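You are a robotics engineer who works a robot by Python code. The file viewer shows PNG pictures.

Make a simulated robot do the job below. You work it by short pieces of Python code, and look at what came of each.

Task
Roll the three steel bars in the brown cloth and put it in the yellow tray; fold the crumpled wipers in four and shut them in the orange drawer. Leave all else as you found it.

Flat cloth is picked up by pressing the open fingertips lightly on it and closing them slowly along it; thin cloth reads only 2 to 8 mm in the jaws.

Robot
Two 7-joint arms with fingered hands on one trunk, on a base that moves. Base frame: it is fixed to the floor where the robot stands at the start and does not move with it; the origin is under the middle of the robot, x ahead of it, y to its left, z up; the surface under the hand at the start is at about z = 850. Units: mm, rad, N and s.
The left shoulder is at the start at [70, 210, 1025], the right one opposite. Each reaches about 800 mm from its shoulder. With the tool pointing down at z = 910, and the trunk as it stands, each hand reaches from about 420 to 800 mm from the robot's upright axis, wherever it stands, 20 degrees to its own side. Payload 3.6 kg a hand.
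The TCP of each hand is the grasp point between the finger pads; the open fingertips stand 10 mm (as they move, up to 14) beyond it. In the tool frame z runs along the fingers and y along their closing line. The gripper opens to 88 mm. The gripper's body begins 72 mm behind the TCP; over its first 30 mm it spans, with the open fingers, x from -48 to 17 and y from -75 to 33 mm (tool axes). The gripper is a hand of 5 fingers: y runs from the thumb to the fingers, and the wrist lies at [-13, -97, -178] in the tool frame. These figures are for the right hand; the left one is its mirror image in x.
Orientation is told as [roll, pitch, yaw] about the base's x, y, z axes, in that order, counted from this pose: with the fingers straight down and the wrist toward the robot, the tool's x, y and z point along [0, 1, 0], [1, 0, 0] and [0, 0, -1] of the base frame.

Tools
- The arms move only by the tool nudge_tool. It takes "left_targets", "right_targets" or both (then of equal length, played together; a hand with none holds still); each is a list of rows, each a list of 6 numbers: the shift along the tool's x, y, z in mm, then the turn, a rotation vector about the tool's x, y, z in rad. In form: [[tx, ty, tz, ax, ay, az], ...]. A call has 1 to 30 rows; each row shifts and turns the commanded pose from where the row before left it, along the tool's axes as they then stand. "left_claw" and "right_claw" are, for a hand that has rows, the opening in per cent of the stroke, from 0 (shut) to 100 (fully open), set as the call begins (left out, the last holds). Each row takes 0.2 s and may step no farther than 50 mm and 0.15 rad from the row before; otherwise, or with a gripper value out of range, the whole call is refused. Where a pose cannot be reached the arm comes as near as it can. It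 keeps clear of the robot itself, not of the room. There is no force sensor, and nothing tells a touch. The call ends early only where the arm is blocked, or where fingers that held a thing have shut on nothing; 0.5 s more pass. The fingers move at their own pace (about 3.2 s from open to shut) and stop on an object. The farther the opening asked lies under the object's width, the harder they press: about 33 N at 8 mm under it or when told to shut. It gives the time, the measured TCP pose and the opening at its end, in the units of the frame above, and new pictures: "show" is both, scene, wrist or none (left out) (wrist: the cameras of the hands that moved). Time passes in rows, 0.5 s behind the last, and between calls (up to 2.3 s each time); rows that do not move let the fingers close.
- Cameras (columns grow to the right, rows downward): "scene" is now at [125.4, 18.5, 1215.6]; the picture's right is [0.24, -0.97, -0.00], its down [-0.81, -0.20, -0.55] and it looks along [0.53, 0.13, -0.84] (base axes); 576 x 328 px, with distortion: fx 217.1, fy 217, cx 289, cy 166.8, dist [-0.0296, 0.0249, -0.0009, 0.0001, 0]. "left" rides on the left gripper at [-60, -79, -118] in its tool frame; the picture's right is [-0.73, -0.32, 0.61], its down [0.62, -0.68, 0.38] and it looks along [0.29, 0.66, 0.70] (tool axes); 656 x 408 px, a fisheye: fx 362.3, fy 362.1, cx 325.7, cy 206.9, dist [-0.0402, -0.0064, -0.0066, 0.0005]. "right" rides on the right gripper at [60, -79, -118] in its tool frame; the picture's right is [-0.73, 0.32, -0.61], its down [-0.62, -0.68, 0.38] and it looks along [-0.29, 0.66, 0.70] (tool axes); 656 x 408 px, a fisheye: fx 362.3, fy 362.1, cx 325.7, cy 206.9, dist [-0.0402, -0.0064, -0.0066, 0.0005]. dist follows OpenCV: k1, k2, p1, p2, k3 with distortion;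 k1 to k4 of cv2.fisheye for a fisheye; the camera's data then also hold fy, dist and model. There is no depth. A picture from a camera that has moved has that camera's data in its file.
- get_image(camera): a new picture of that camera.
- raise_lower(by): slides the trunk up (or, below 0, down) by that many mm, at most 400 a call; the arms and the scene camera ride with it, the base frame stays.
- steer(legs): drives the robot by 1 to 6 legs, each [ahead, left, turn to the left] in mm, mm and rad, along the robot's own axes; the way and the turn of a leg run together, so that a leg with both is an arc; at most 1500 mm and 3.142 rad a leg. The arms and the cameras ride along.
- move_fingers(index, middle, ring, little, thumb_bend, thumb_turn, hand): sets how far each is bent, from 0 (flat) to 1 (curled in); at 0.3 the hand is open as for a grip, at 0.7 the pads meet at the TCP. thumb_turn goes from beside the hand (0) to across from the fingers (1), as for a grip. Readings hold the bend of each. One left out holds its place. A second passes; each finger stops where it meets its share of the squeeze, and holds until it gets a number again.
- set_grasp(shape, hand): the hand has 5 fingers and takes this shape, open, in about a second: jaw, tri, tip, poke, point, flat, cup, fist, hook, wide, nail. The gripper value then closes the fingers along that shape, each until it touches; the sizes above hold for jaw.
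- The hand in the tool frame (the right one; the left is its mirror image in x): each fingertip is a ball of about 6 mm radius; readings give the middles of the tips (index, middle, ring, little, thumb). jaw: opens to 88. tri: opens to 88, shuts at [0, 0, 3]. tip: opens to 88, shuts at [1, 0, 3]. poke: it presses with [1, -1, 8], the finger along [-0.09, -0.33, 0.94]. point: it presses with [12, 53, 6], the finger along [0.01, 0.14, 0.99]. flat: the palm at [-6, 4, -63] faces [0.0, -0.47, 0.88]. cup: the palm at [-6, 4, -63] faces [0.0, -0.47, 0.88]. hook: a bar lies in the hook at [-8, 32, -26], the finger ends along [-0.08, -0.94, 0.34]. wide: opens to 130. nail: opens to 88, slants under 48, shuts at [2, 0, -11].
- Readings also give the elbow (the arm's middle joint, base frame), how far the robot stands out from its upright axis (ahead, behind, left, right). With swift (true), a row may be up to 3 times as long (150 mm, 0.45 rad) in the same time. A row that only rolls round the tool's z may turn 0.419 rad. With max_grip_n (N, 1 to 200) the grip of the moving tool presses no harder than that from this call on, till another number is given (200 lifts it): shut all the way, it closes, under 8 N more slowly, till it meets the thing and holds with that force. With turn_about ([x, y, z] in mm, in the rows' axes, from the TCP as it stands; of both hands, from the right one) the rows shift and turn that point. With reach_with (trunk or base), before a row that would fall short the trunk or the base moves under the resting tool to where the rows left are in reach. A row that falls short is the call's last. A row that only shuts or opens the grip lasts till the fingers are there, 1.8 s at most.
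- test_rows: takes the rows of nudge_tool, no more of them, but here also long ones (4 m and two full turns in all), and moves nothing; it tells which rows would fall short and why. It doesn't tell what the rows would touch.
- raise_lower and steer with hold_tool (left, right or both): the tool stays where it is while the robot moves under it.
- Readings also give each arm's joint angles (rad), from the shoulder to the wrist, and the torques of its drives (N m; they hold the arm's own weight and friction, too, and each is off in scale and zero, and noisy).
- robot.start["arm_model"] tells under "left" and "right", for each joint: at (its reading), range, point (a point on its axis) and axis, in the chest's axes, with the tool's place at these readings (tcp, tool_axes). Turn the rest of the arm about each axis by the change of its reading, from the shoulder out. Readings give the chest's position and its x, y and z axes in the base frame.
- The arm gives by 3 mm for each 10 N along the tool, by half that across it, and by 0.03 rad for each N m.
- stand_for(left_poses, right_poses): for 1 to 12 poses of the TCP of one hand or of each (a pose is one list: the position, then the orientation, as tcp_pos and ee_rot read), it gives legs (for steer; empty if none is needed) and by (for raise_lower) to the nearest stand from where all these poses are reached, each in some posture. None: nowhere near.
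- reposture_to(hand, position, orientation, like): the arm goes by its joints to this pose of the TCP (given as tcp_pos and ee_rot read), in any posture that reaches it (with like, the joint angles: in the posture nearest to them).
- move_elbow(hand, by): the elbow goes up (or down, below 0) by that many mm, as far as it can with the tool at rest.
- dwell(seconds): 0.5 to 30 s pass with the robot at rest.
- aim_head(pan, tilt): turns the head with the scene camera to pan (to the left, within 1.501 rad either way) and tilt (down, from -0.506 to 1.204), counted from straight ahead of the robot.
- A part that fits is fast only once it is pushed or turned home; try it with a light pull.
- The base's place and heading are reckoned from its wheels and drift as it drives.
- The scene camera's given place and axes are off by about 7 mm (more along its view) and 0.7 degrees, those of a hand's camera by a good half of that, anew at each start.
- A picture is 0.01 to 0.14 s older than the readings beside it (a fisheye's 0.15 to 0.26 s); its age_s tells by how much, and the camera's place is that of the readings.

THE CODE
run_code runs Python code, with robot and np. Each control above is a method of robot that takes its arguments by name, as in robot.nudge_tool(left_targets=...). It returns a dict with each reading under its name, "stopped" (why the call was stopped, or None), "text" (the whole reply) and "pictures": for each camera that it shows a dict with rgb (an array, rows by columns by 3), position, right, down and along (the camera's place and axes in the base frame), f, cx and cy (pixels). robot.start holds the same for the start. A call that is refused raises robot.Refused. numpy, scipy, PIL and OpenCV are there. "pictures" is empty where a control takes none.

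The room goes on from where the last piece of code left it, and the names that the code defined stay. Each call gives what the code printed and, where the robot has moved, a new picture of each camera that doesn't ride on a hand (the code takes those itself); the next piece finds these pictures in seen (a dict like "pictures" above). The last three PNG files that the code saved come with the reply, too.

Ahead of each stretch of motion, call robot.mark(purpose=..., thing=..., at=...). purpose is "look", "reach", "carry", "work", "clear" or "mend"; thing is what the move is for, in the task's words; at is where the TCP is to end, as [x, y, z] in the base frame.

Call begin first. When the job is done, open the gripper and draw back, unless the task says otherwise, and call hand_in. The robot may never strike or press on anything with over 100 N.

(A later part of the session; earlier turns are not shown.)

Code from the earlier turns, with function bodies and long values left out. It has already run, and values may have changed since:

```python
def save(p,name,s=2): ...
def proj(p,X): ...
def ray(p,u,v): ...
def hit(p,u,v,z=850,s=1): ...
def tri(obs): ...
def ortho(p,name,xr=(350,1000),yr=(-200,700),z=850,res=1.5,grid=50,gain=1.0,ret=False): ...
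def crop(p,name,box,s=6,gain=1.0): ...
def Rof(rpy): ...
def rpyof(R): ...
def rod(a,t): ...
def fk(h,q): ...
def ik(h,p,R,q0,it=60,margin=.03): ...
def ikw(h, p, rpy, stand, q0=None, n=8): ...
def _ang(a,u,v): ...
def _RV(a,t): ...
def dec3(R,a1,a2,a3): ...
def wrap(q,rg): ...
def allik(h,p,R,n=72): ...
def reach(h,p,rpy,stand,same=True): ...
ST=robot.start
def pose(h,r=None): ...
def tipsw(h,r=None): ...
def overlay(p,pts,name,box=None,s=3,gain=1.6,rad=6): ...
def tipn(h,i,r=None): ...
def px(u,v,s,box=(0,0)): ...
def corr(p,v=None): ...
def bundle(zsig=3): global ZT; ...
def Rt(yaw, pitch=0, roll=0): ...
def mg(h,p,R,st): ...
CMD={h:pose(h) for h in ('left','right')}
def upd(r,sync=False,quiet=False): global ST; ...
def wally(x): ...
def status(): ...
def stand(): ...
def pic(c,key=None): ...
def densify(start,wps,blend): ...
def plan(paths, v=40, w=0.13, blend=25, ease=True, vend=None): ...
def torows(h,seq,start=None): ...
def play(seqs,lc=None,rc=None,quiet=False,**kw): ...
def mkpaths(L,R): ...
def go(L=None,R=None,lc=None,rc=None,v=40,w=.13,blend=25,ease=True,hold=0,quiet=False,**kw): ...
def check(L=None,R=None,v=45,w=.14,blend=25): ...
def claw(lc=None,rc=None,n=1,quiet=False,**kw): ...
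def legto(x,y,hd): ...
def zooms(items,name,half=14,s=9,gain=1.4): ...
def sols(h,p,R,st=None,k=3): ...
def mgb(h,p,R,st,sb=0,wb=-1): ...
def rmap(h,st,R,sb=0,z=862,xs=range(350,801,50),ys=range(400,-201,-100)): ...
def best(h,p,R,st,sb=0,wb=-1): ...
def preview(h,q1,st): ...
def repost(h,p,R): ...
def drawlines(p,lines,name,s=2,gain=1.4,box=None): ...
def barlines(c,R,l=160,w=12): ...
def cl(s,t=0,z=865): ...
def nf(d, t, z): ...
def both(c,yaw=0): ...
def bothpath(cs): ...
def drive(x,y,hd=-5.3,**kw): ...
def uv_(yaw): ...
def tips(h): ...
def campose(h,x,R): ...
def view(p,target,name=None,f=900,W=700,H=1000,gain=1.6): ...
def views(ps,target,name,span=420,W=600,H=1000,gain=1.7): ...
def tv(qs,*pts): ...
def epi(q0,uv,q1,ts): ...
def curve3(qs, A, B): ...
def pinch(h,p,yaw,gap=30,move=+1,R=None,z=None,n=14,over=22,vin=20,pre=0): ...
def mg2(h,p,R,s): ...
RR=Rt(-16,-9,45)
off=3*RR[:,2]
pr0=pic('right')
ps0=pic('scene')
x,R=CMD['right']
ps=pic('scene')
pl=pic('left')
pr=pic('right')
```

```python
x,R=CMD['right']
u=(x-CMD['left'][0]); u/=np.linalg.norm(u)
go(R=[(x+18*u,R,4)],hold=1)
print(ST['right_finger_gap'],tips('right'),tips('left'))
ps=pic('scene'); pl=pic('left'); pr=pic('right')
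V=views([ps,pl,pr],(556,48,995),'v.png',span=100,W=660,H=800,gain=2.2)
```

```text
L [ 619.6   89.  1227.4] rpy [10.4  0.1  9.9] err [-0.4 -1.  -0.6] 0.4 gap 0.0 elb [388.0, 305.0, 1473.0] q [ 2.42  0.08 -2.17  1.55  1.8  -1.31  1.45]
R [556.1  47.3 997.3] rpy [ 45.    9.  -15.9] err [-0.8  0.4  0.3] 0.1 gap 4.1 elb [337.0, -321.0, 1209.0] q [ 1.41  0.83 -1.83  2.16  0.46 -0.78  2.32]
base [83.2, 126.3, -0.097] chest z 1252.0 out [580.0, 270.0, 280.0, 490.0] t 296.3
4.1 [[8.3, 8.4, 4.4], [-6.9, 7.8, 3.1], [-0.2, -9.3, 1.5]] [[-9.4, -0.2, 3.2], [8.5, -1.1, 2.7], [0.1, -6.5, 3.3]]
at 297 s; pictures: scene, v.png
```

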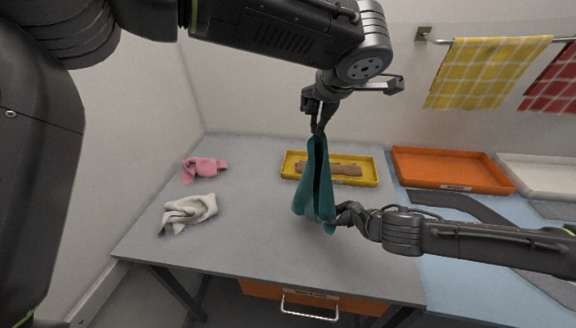

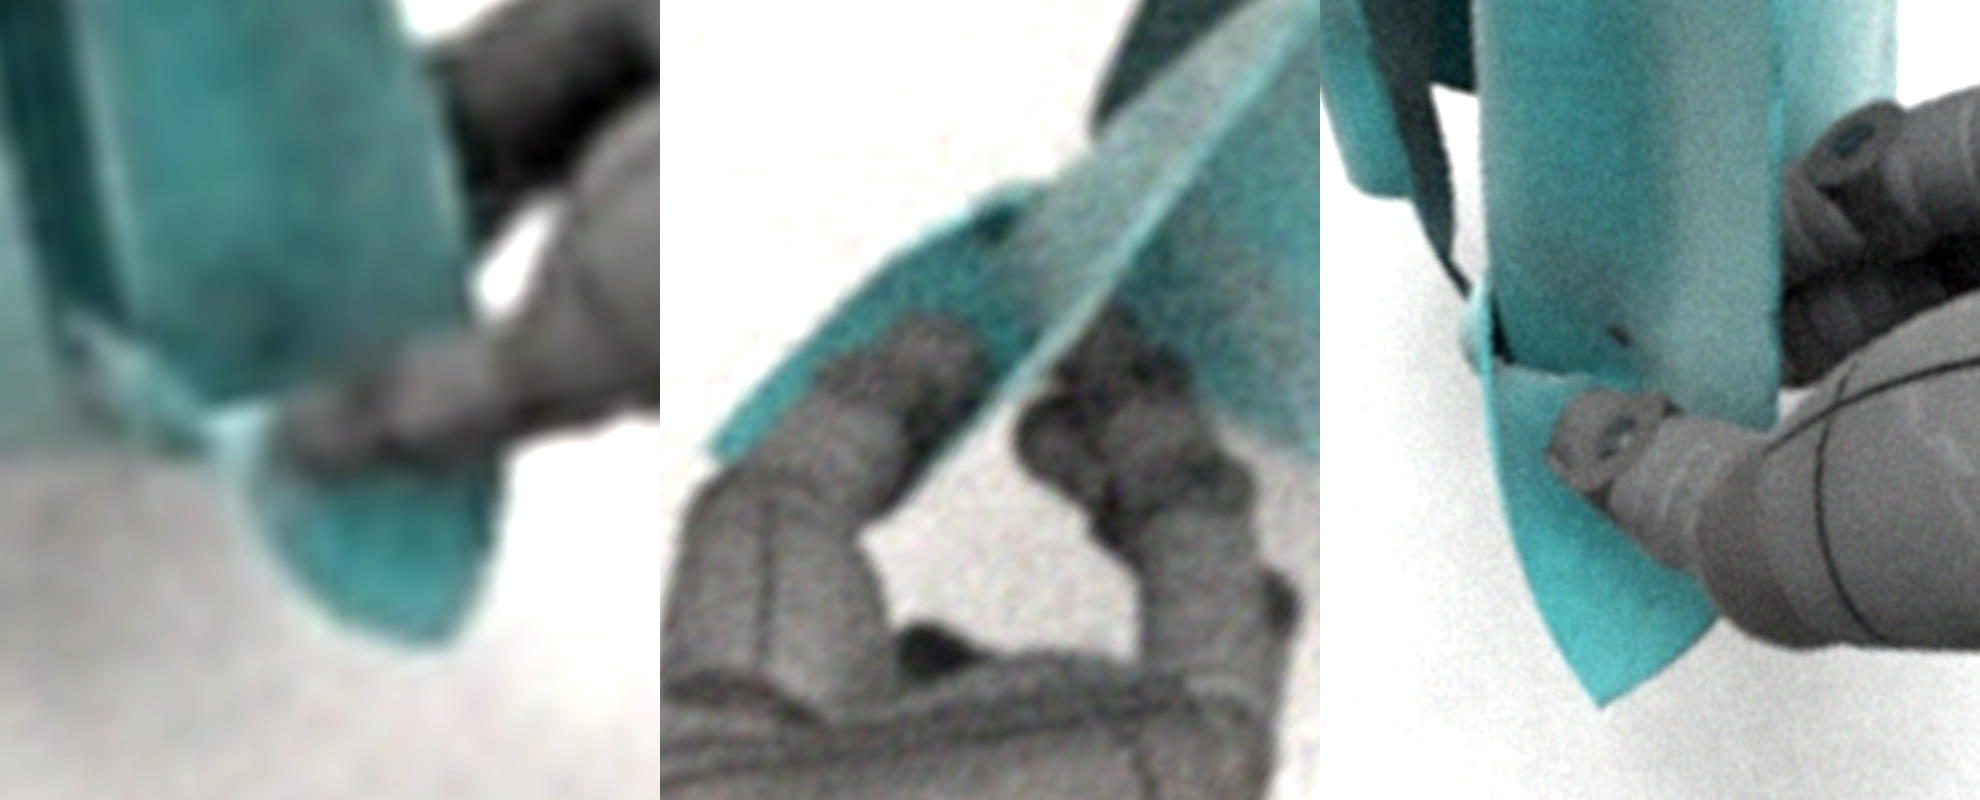

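```python
t=tv(V,(440,648),(712,450),(1600,708)); print(t, tipsw('right').round(1)[[0,1,4]])
print('AB top',tv(V,(75,318),(1030,185),(1485,290)))
x,R=pose('right'); print('tip in tool',(t[0]-x)@R)
V=views([ps,pl,pr],(570,65,1010),'v.png',span=220,W=660,H=800,gain=2.0)
```

```text
(array([519.9,  42.6, 989.9]), [0.5, 1.1, 1.1]) [[567.   53.5 998.7]
 [561.7  42.9 989.1]
 [547.3  50.8 997.6]]
AB top (array([ 563.3,   74.2, 1003.8]), [5.8, 1.9, 4.2])
tip in tool [-19.09532002 -31.9510042   -1.33868744]
at 297 s; pictures: v.png
```

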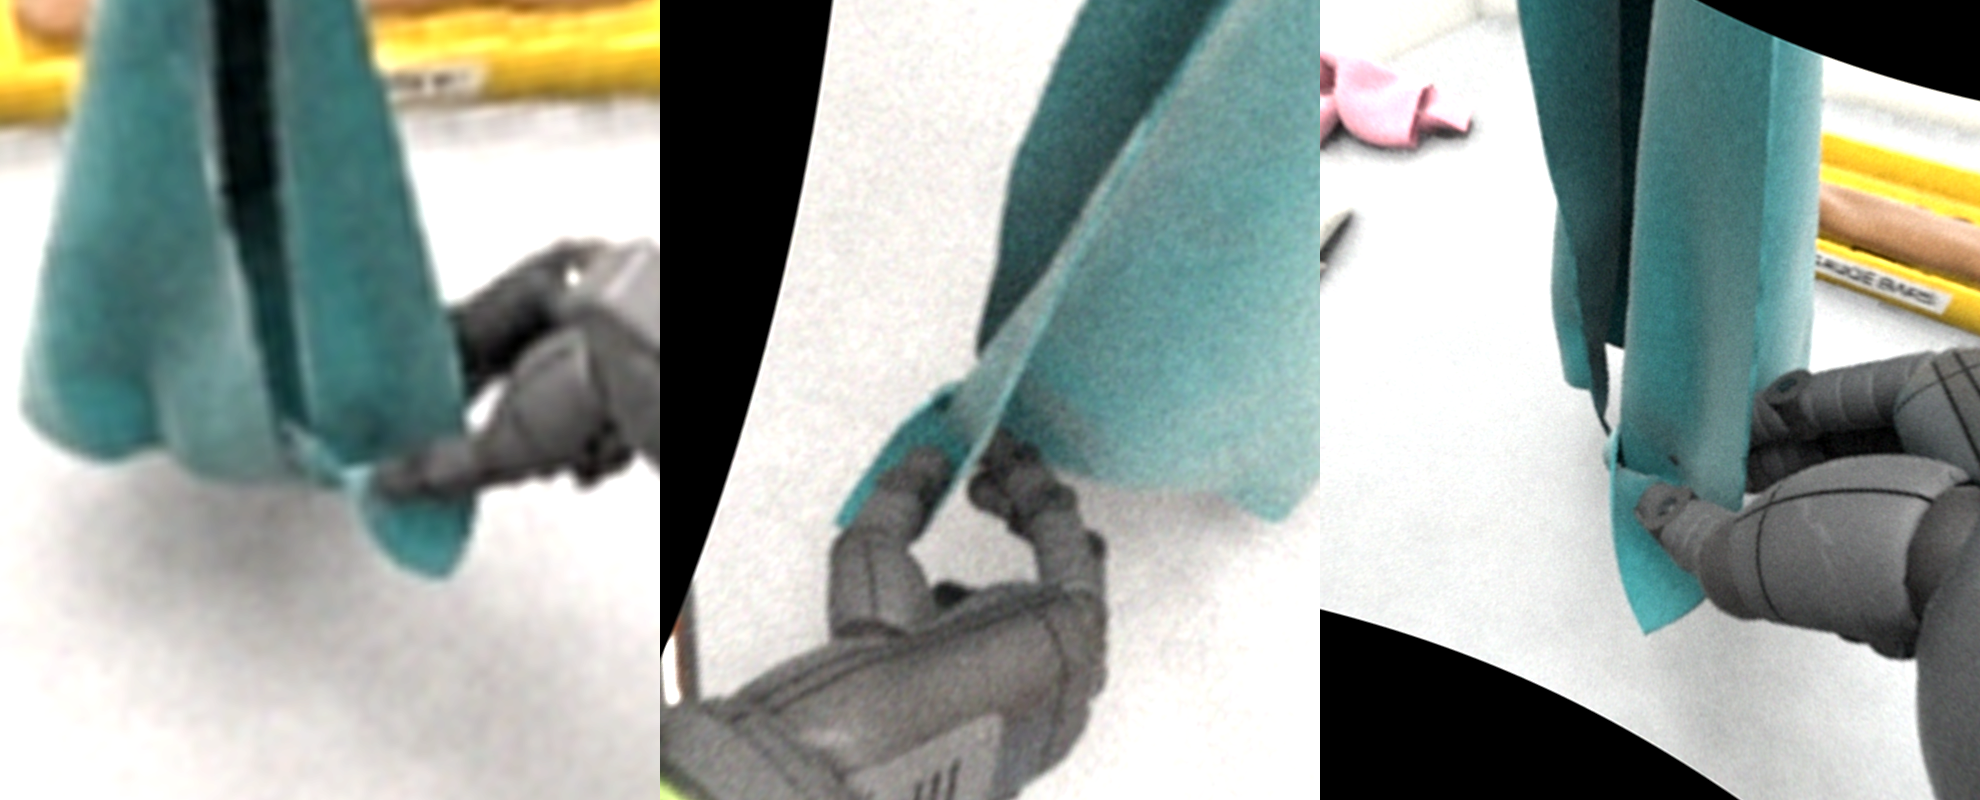

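```python
x,R=CMD['right']
u=(x-CMD['left'][0]); u/=np.linalg.norm(u)
go(R=[(x+17*u+np.array([-1.5,-4,0]),R,4)],hold=1,quiet=True)
pr0=pic('right'); ps0=pic('scene')
print(ST['left_tcp_pos'],ST['right_tcp_pos'],ST['right_finger_gap'],tips('right'))
V=views([ps0,pr0],(550,42,980),'v0.png',span=100,W=700,H=800,gain=2.2)
```

```text
[619.6, 88.9, 1227.5] [550.4, 40.2, 980.9] 4.4 [[8.3, 8.4, 4.4], [-6.9, 7.8, 3.1], [-0.2, -9.3, 1.5]]
at 300 s; pictures: scene, v0.png
```

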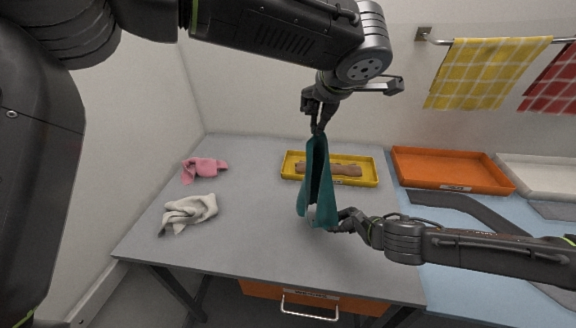

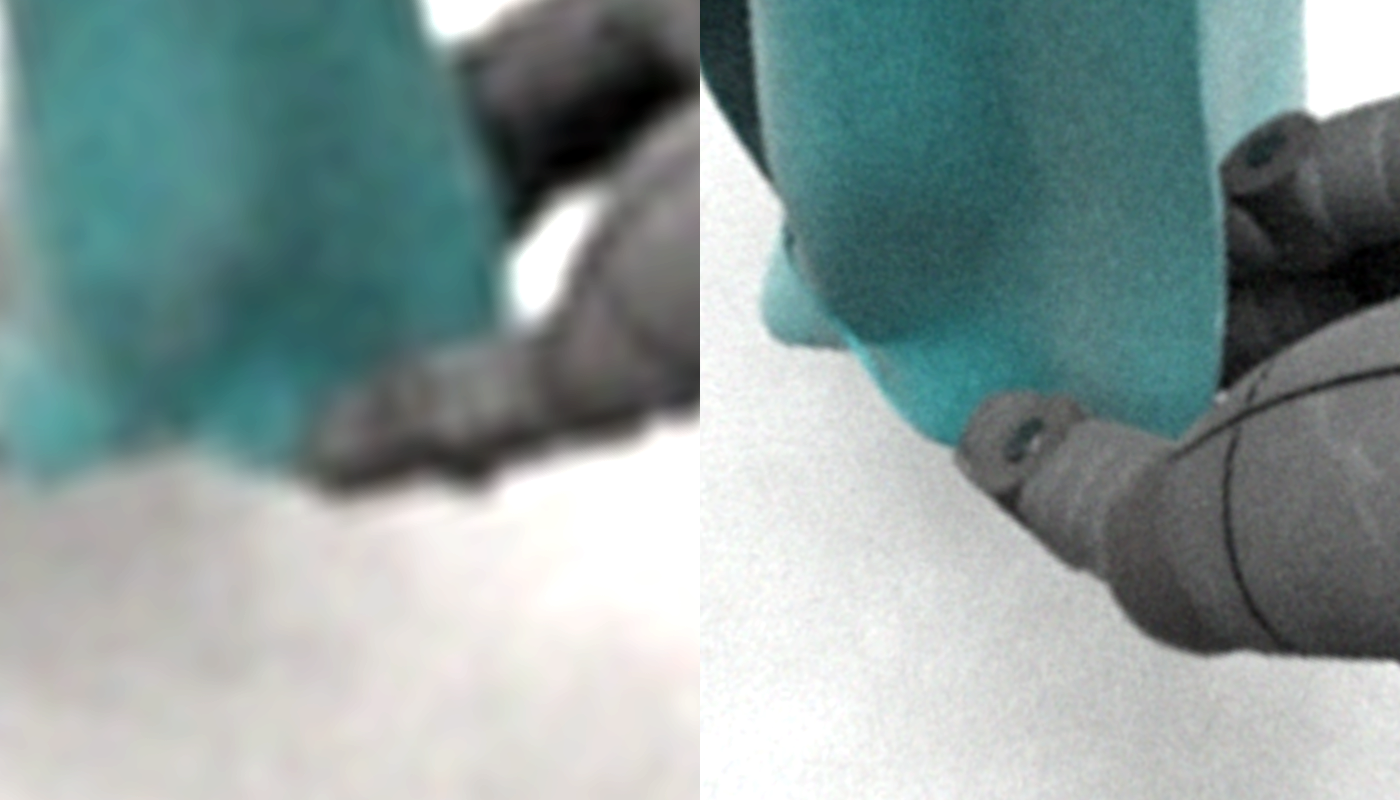

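```python
x,R=CMD['right']
go(R=[(x-5*u+np.array([-.5,-2,0]),R,2.5)],quiet=True)
claw(rc=0,max_grip_n=6,n=4,quiet=True)
print(ST['right_finger_gap'],tips('right'))
pr0=pic('right'); ps0=pic('scene')
V=views([ps0,pr0],(550,42,985),'v0.png',span=100,W=700,H=800,gain=2.2)
s=stand()
for x_ in (500,600,700,740):
  print(x_,[(z,pt,round(float(mgb('left',(x_+11,100+125,z),Rt(-20,pt,10),s)),2),round(float(mgb('right',(x_-11,100-125,z),Rt(10,pt,-10),s)),2)) for z in (870,1000,1150) for pt in (-20,0,25)])
```

```text
0.0 [[8.1, 1.9, 3.3], [-5.1, 3.7, 5.4], [-0.3, -7.6, 3.6]]
500 [(870, -20, 0.34, 0.32), (870, 0, 0.23, 0.21), (870, 25, 0.33, 0.35), (1000, -20, 0.29, 0.33), (1000, 0, 0.11, 0.14), (1000, 25, -1.0, 0.01), (1150, -20, 0.28, 0.3), (1150, 0, 0.1, 0.14), (1150, 25, -1.0, -1.0)]
600 [(870, -20, 0.46, 0.45), (870, 0, 0.45, 0.42), (870, 25, 0.59, 0.6), (1000, -20, 0.36, 0.36), (1000, 0, 0.38, 0.36), (1000, 25, 0.25, 0.22), (1150, -20, 0.29, 0.32), (1150, 0, 0.35, 0.37), (1150, 25, 0.18, 0.23)]
700 [(870, -20, 0.5, 0.51), (870, 0, 0.63, 0.6), (870, 25, 0.73, 0.66), (1000, -20, 0.4, 0.38), (1000, 0, 0.51, 0.49), (1000, 25, 0.52, 0.44), (1150, -20, 0.29, 0.28), (1150, 0, 0.43, 0.44), (1150, 25, 0.49, 0.45)]
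740 [(870, -20, 0.52, -1.0), (870, 0, 0.69, 0.66), (870, 25, 0.79, 0.71), (1000, -20, 0.41, 0.38), (1000, 0, 0.56, 0.54), (1000, 25, 0.62, 0.53), (1150, -20, 0.23, 0.22), (1150, 0, 0.45, 0.46), (1150, 25, 0.57, 0.53)]
at 306 s; pictures: scene, v0.png
```

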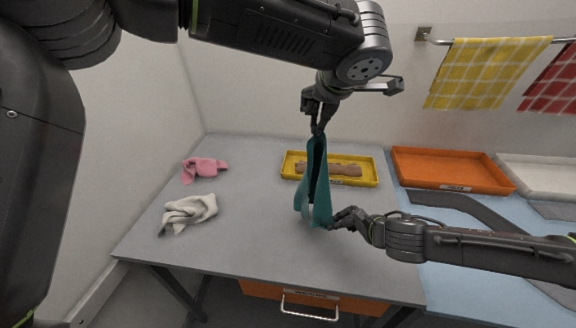

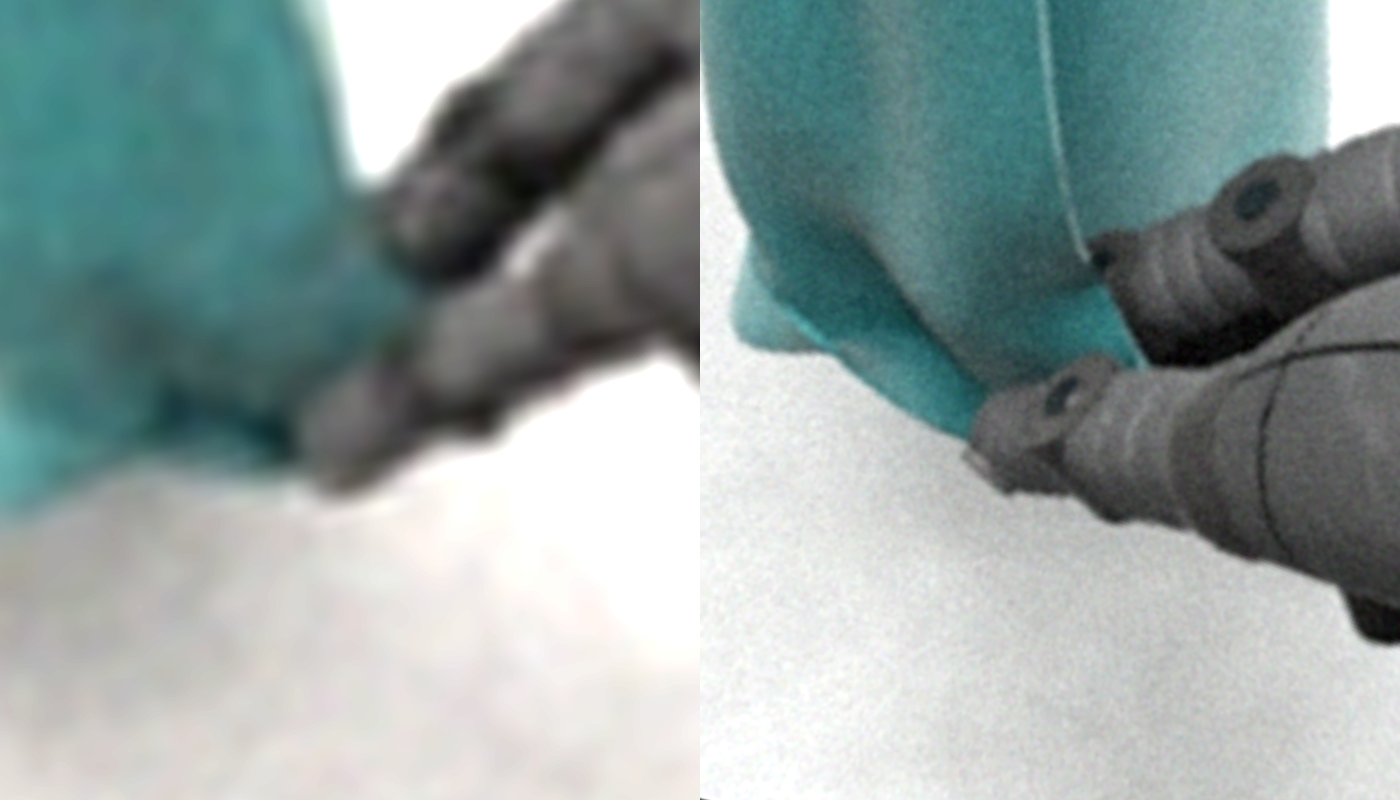

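```python
HD=-5.3; EX=uv_(HD); EY=uv_(HD+90)
def two(c,z,half,pitch=0,yl=-12,yr=8,rl=12,rr=-15,v=None,rot=0):
    c=np.array([c[0],c[1],z],float); e=uv_(HD+90+rot)
    L=(c+half*e,Rt(HD+rot+yl,pitch,rl)); R=(c-half*e,Rt(HD+rot+yr,pitch,rr))
    return (L+(v,),R+(v,)) if v else (L,R)
robot.mark(purpose='work',thing='teal wiper',at=[540,-20,1160])
l,r=two((550,100),1160,123,-8)
Lw=[(np.array([600,160,1205.]),Rt(-4,-4,11),22),l+(22,)]; Rw=[(np.array([545,-12,1065.]),Rt(-7,-8,15),26),r+(26,)]
check(L=Lw,R=Rw)
go(L=Lw,R=Rw,blend=60,hold=2)
print(tips('left'),tips('right'))
ps=pic('scene'); pl=pic('left'); pr=pic('right')
V=views([ps],(550,100,1020),'v.png',span=420,W=1000,H=1000,gain=1.5); save(pl,'l.png',2); save(pr,'r.png',2)
```

```text
every row is in reach
left fingertips at the last pose, as now bent (base frame): [[558.0, 214.0, 1155.0], [562.0, 230.0, 1159.0], [568.0, 230.0, 1218.0], [570.0, 238.0, 1224.0], [555.0, 224.0, 1158.0]]
right fingertips at the last pose, as now bent (base frame): [[539.0, -15.0, 1155.0], [542.0, -28.0, 1156.0], [543.0, -28.0, 1218.0], [544.0, -37.0, 1225.0], [530.0, -25.0, 1157.0]]
L [ 560.5  222.8 1159.8] rpy [ 12.1   8.1 -17.1] err [-0.9  0.3 -0.2] 0.2 gap 0.0 elb [369.0, 475.0, 1439.0] q [ 2.44  0.65 -2.24  2.14  1.54 -1.11  1.1 ]
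R [ 538.1  -21.  1160.2] rpy [-15.4   8.1   2.8] err [-0.5  1.5  0.2] 0.4 gap 0.0 elb [337.0, -240.0, 1434.0] q [ 2.32  0.51 -2.08  2.07  1.53 -1.27  1.24]
base [83.2, 126.3, -0.097] chest z 1253.3 out [510.0, 270.0, 450.0, 410.0] t 309.3
[[-9.4, -0.2, 3.2], [8.6, -1.1, 4.6], [0.9, -5.4, 2.6]] [[9.1, 0.8, 2.4], [-5.1, 3.7, 5.4], [-0.9, -7.1, 4.0]]
at 310 s; pictures: scene, v.png, l.png, r.png
```

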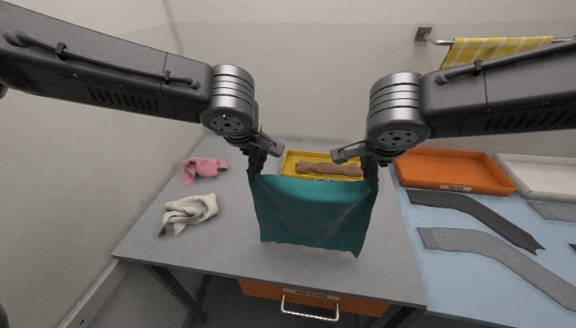

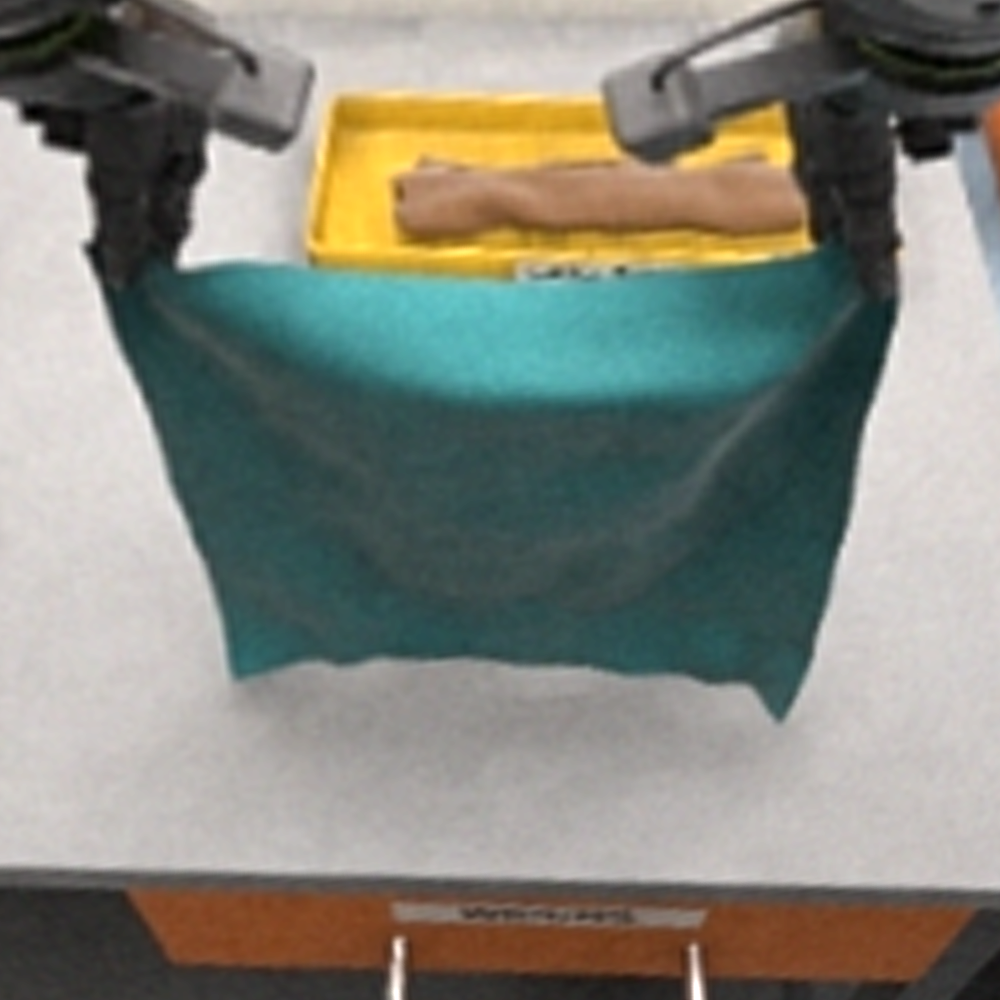

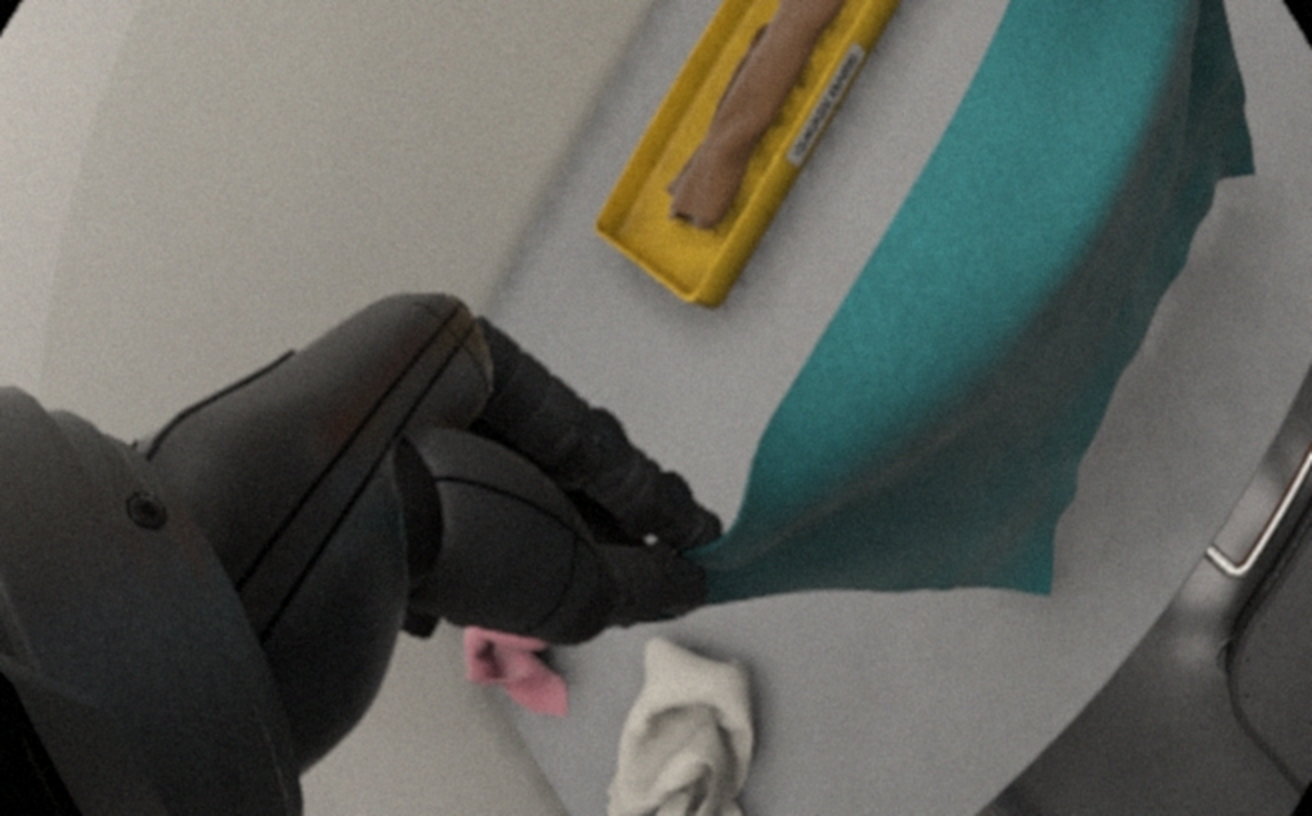

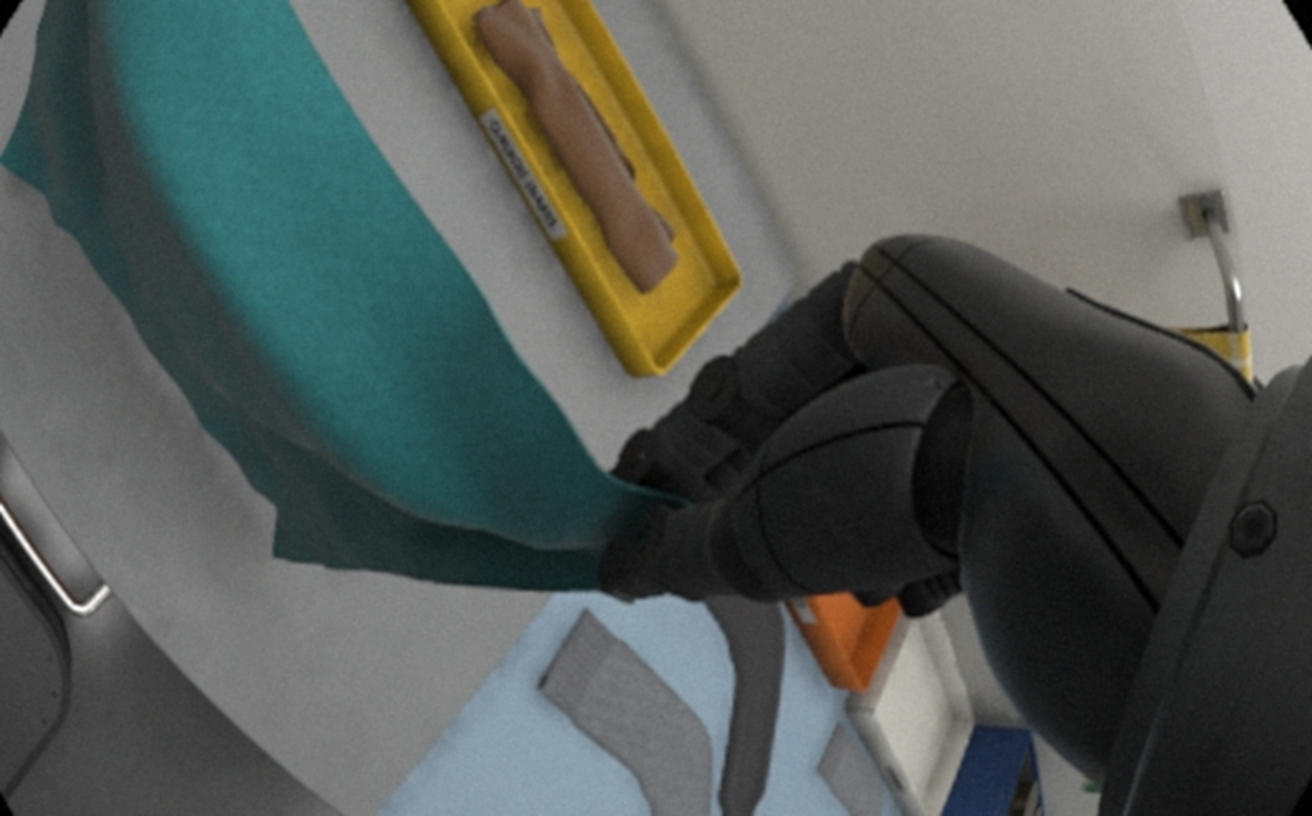

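```python
ps=pic('scene'); pl=pic('left'); pr=pic('right')
V=views([ps],(550,100,1020),'v.png',span=420,W=1000,H=1000,gain=1.5)
bl=tri([(V[0],238,681,1),(pl,1050,594,2),(pr,0,160,2)]); br=tri([(V[0],781,721,1),(pl,1254,174,2),(pr,274,556,2)])
print(bl,br,np.linalg.norm(bl[0]-br[0]), np.linalg.norm(bl[0]-pose('left')[0]),np.linalg.norm(br[0]-pose('right')[0]))
```

```text
(array([524.8, 221.5, 918.2]), [4.2, 5.6, 5.4]) (array([523.4, -45.6, 857.5]), [4.7, 4.5, 5.3]) 273.9139645947246 244.22682080394029 304.0535150265493
at 312 s; pictures: v.png
```

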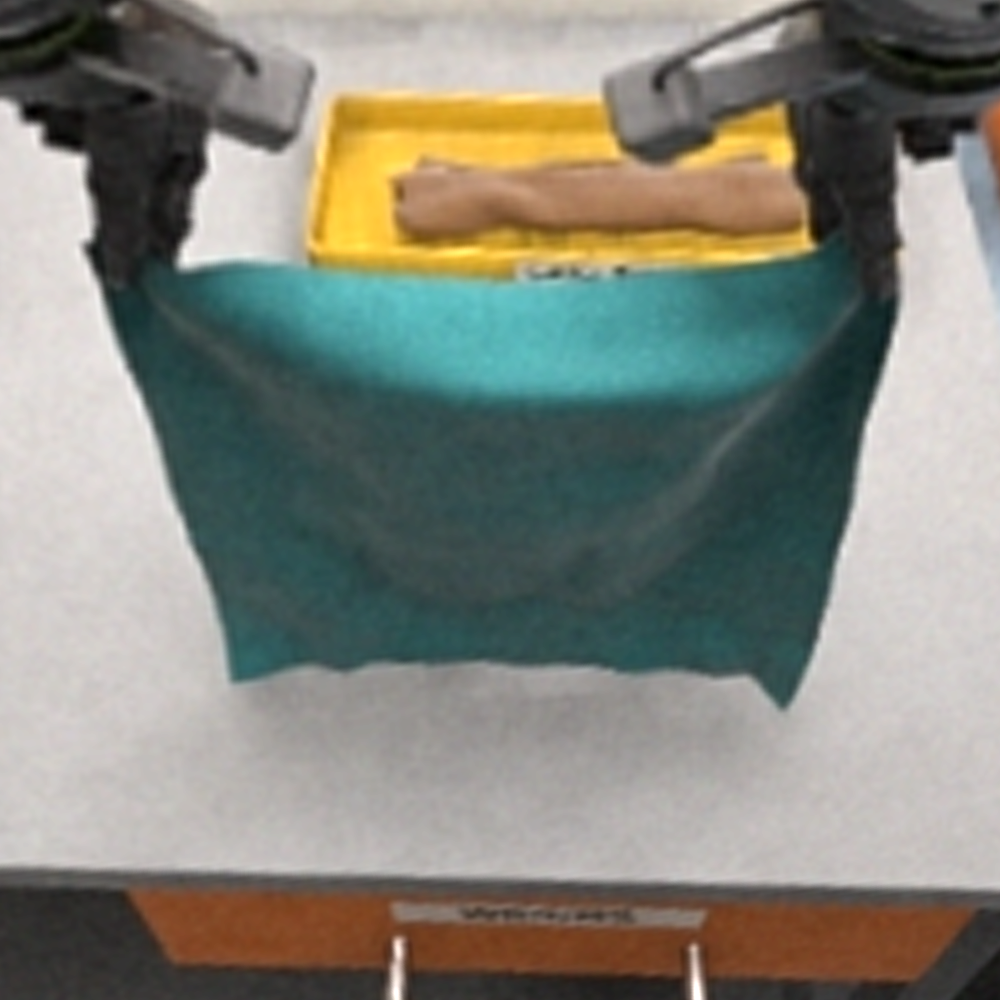

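```python
robot.mark(purpose='work',thing='teal wiper',at=[650,90,985])
drive(13,133)
c0=(CMD['left'][0]+CMD['right'][0])/2; print(c0)
def tf(a,b=0): return (np.array([455.,100,0])+a*EX+b*EY)[:2]   # table frame: a from the front edge, b to the left
def totf(p): q=np.array([p[0]-455.,p[1]-100,0]); return np.array([q@EX,q@EY]).round(1)
print(totf(c0))
wp=[two(tf(30,5),1128,128,-8,v=14),two(tf(75,5),1085,129,-5,v=18),two(tf(185,5),985,129,0,v=18)]
Lw=[w[0] for w in wp]; Rw=[w[1] for w in wp]
check(L=Lw,R=Rw)
go(L=Lw,R=Rw,blend=25,hold=1)
print(tips('left'),tips('right'))
ps=pic('scene'); pl=pic('left'); pr=pic('right')
ortho(ps,'o1.png',xr=(420,760),yr=(-100,300),z=852,res=2.5,gain=1.4,grid=20); save(pl,'l.png',2); save(pr,'r.png',2)
```

```text
L [ 490.8  230.9 1160.1] rpy [ 12.1   8.1 -16.9] err [0. 0. 0.] 0.0 gap 0.0 elb [298.0, 482.0, 1440.0] q [ 2.44  0.65 -2.24  2.14  1.55 -1.11  1.1 ]
R [ 469.1  -13.9 1159.5] rpy [-15.3   8.1   3. ] err [0. 0. 0.] 0.0 gap 0.0 elb [267.0, -233.0, 1433.9] q [ 2.32  0.51 -2.08  2.07  1.52 -1.27  1.24]
base [16.1, 129.3, -0.09] chest z 1253.3 out [510.0, 270.0, 450.0, 410.0] t 314.1
[ 479.95  108.5  1159.8 ]
[24.1 10.8]
every row is in reach
left fingertips at the last pose, as now bent (base frame): [[649.0, 208.0, 980.0], [653.0, 225.0, 983.0], [650.0, 227.0, 1043.0], [652.0, 235.0, 1049.0], [646.0, 220.0, 982.0]]
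right fingertips at the last pose, as now bent (base frame): [[628.0, -34.0, 981.0], [632.0, -47.0, 982.0], [624.0, -47.0, 1044.0], [624.0, -56.0, 1051.0], [620.0, -43.0, 982.0]]
L [650.2 216.1 985.1] rpy [ 12.    0.2 -17.1] err [-1.4 -0.2  0.1] 0.3 gap 0.0 elb [392.0, 432.0, 1295.0] q [ 1.78  0.5  -2.17  1.56  1.   -0.86  1.14]
R [627.3 -41.  985.3] rpy [-15.1   0.2   2.5] err [-0.5 -0.4  0.3] 0.3 gap 0.0 elb [347.0, -204.0, 1292.0] q [ 1.76  0.38 -2.14  1.51  1.   -0.99  1.22]
base [16.0, 129.3, -0.09] chest z 1253.1 out [660.0, 270.0, 410.0, 380.0] t 318.1
[[-9.4, -0.2, 3.2], [7.5, -1.6, 3.0], [0.9, -5.4, 2.6]] [[9.1, 0.8, 2.4], [-5.1, 3.7, 5.4], [-0.6, -7.8, 3.6]]
at 318 s; pictures: scene, o1.png, l.png, r.png
```

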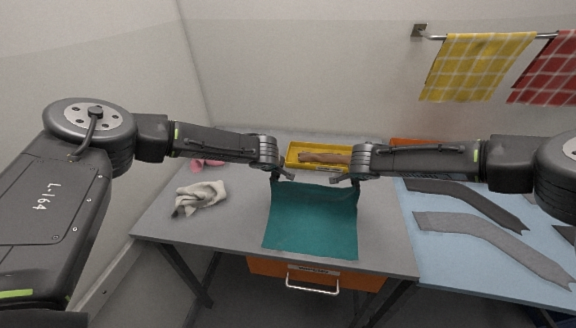

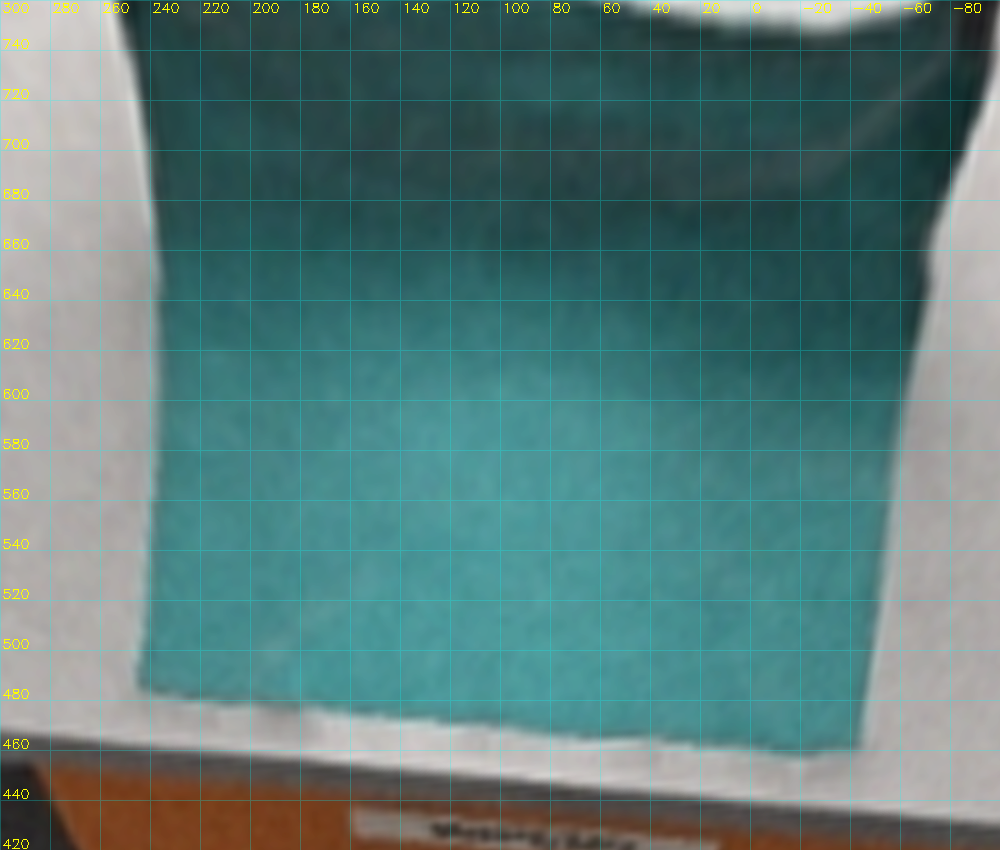

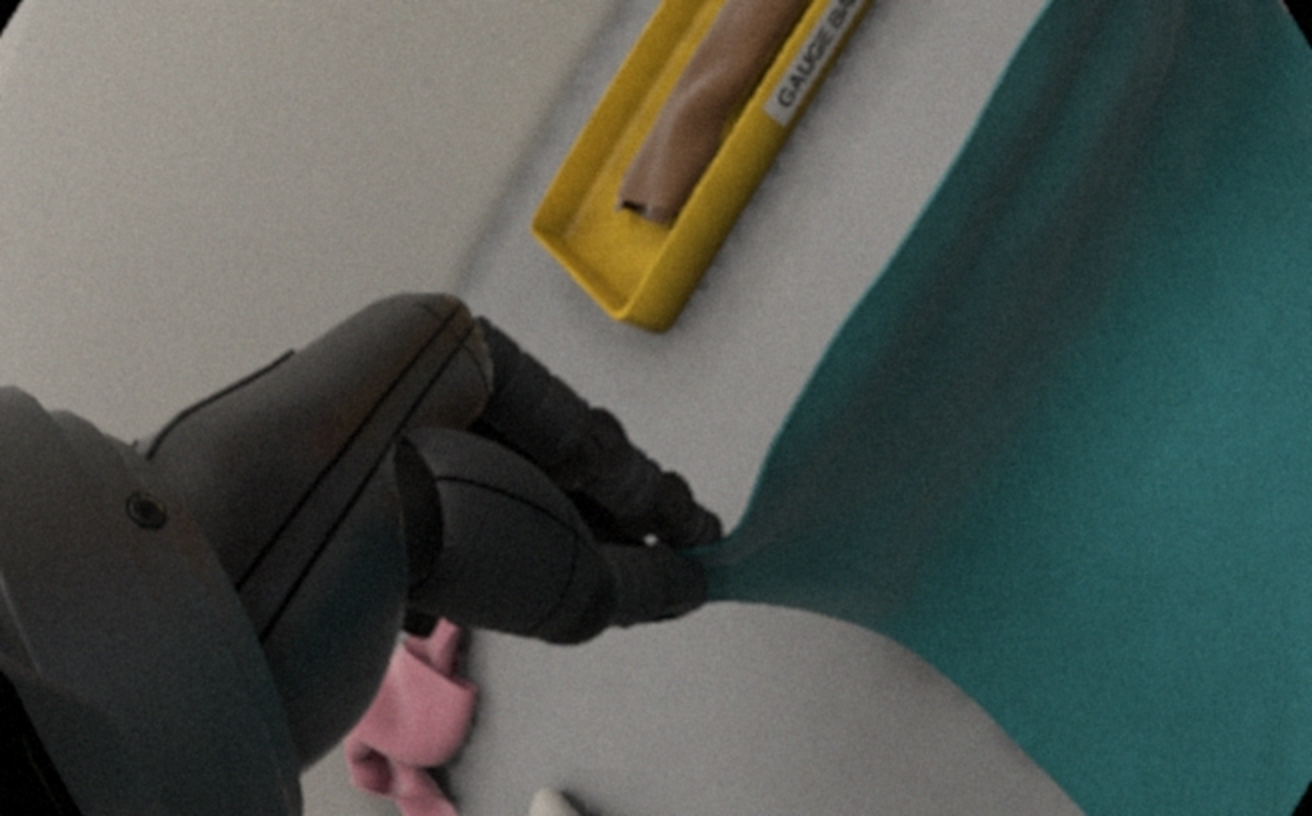

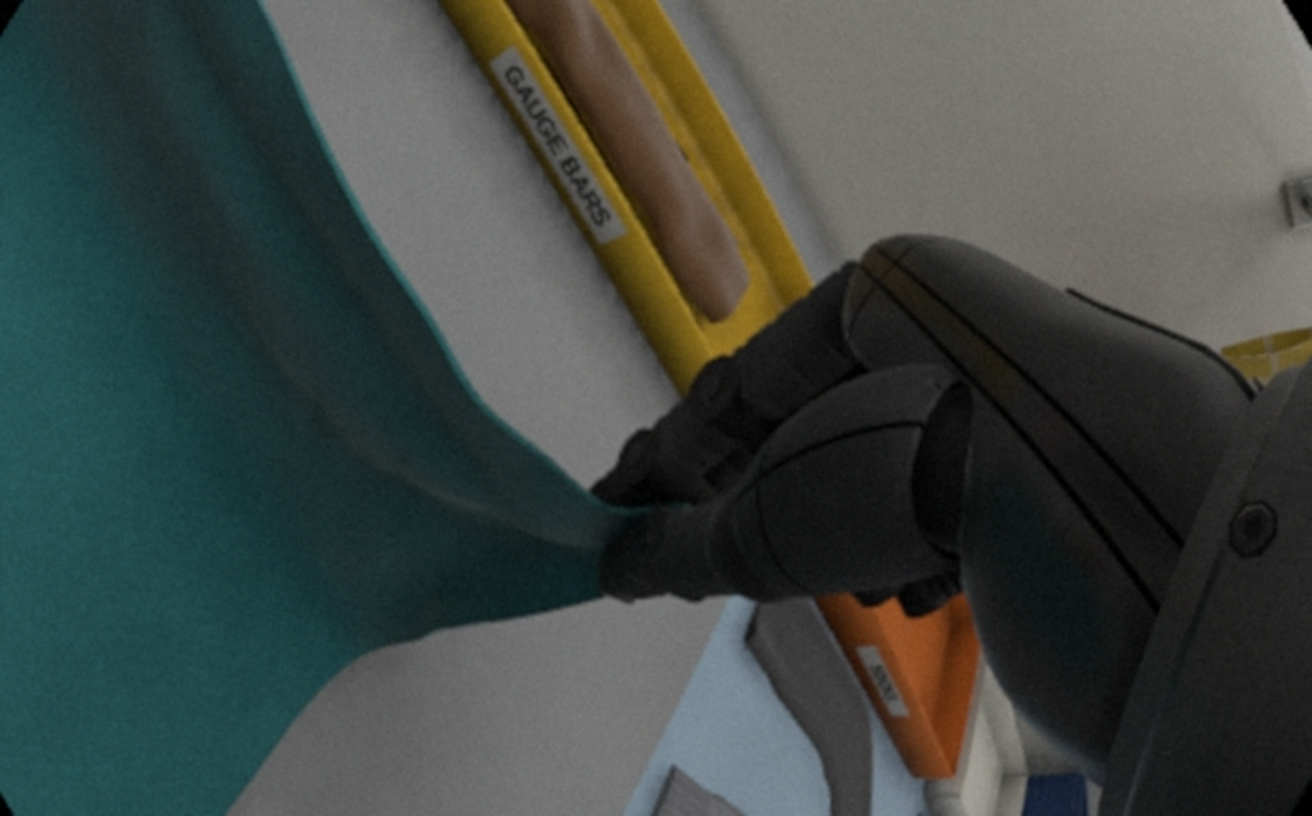

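```python
robot.mark(purpose='work',thing='teal wiper',at=[510,225,870])
wp=[two(tf(135,4),962,130,8,v=16),two(tf(80,3),920,131,20,v=14),two(tf(45,2),880,131,28,v=10)]
Lw=[w[0] for w in wp]; Rw=[w[1] for w in wp]
check(L=Lw,R=Rw)
go(L=Lw,R=Rw,blend=30,hold=1)
print(tips('left'),tips('right'))
ps=pic('scene'); pl=pic('left'); pr=pic('right')
ortho(ps,'o1.png',xr=(420,760),yr=(-100,300),z=853,res=2.5,gain=1.4,grid=20); save(pl,'l.png',2); save(pr,'r.png',2)
```

```text
every row is in reach
left fingertips at the last pose, as now bent (base frame): [[511.0, 220.0, 876.0], [514.0, 236.0, 879.0], [485.0, 247.0, 930.0], [484.0, 256.0, 934.0], [508.0, 231.0, 875.0]]
right fingertips at the last pose, as now bent (base frame): [[490.0, -26.0, 876.0], [493.0, -39.0, 879.0], [457.0, -40.0, 930.0], [454.0, -49.0, 936.0], [482.0, -35.0, 873.0]]
L [511.6 228.3 880.6] rpy [ 12.2 -27.9 -17.6] err [-0.5  0.   0.6] 0.3 gap 0.0 elb [332.0, 506.0, 1143.0] q [ 1.14  0.76 -2.04  2.04 -0.35 -1.33  1.78]
R [487.1 -33.1 880. ] rpy [-15.  -28.    2.8] err [-0.8 -0.5  0. ] 0.1 gap 0.0 elb [205.0, -271.0, 1051.0] q [ 0.64  0.68 -1.45  2.   -0.46 -1.38  1.39]
base [16.0, 129.3, -0.09] chest z 1253.7 out [510.0, 270.0, 480.0, 440.0] t 322.6
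[[-9.4, -0.2, 3.2], [7.5, -1.6, 3.0], [0.9, -5.4, 2.6]] [[9.1, 0.8, 2.4], [-5.0, 3.3, 5.3], [-0.6, -7.8, 3.6]]
at 323 s; pictures: scene, o1.png, l.png, r.png
```

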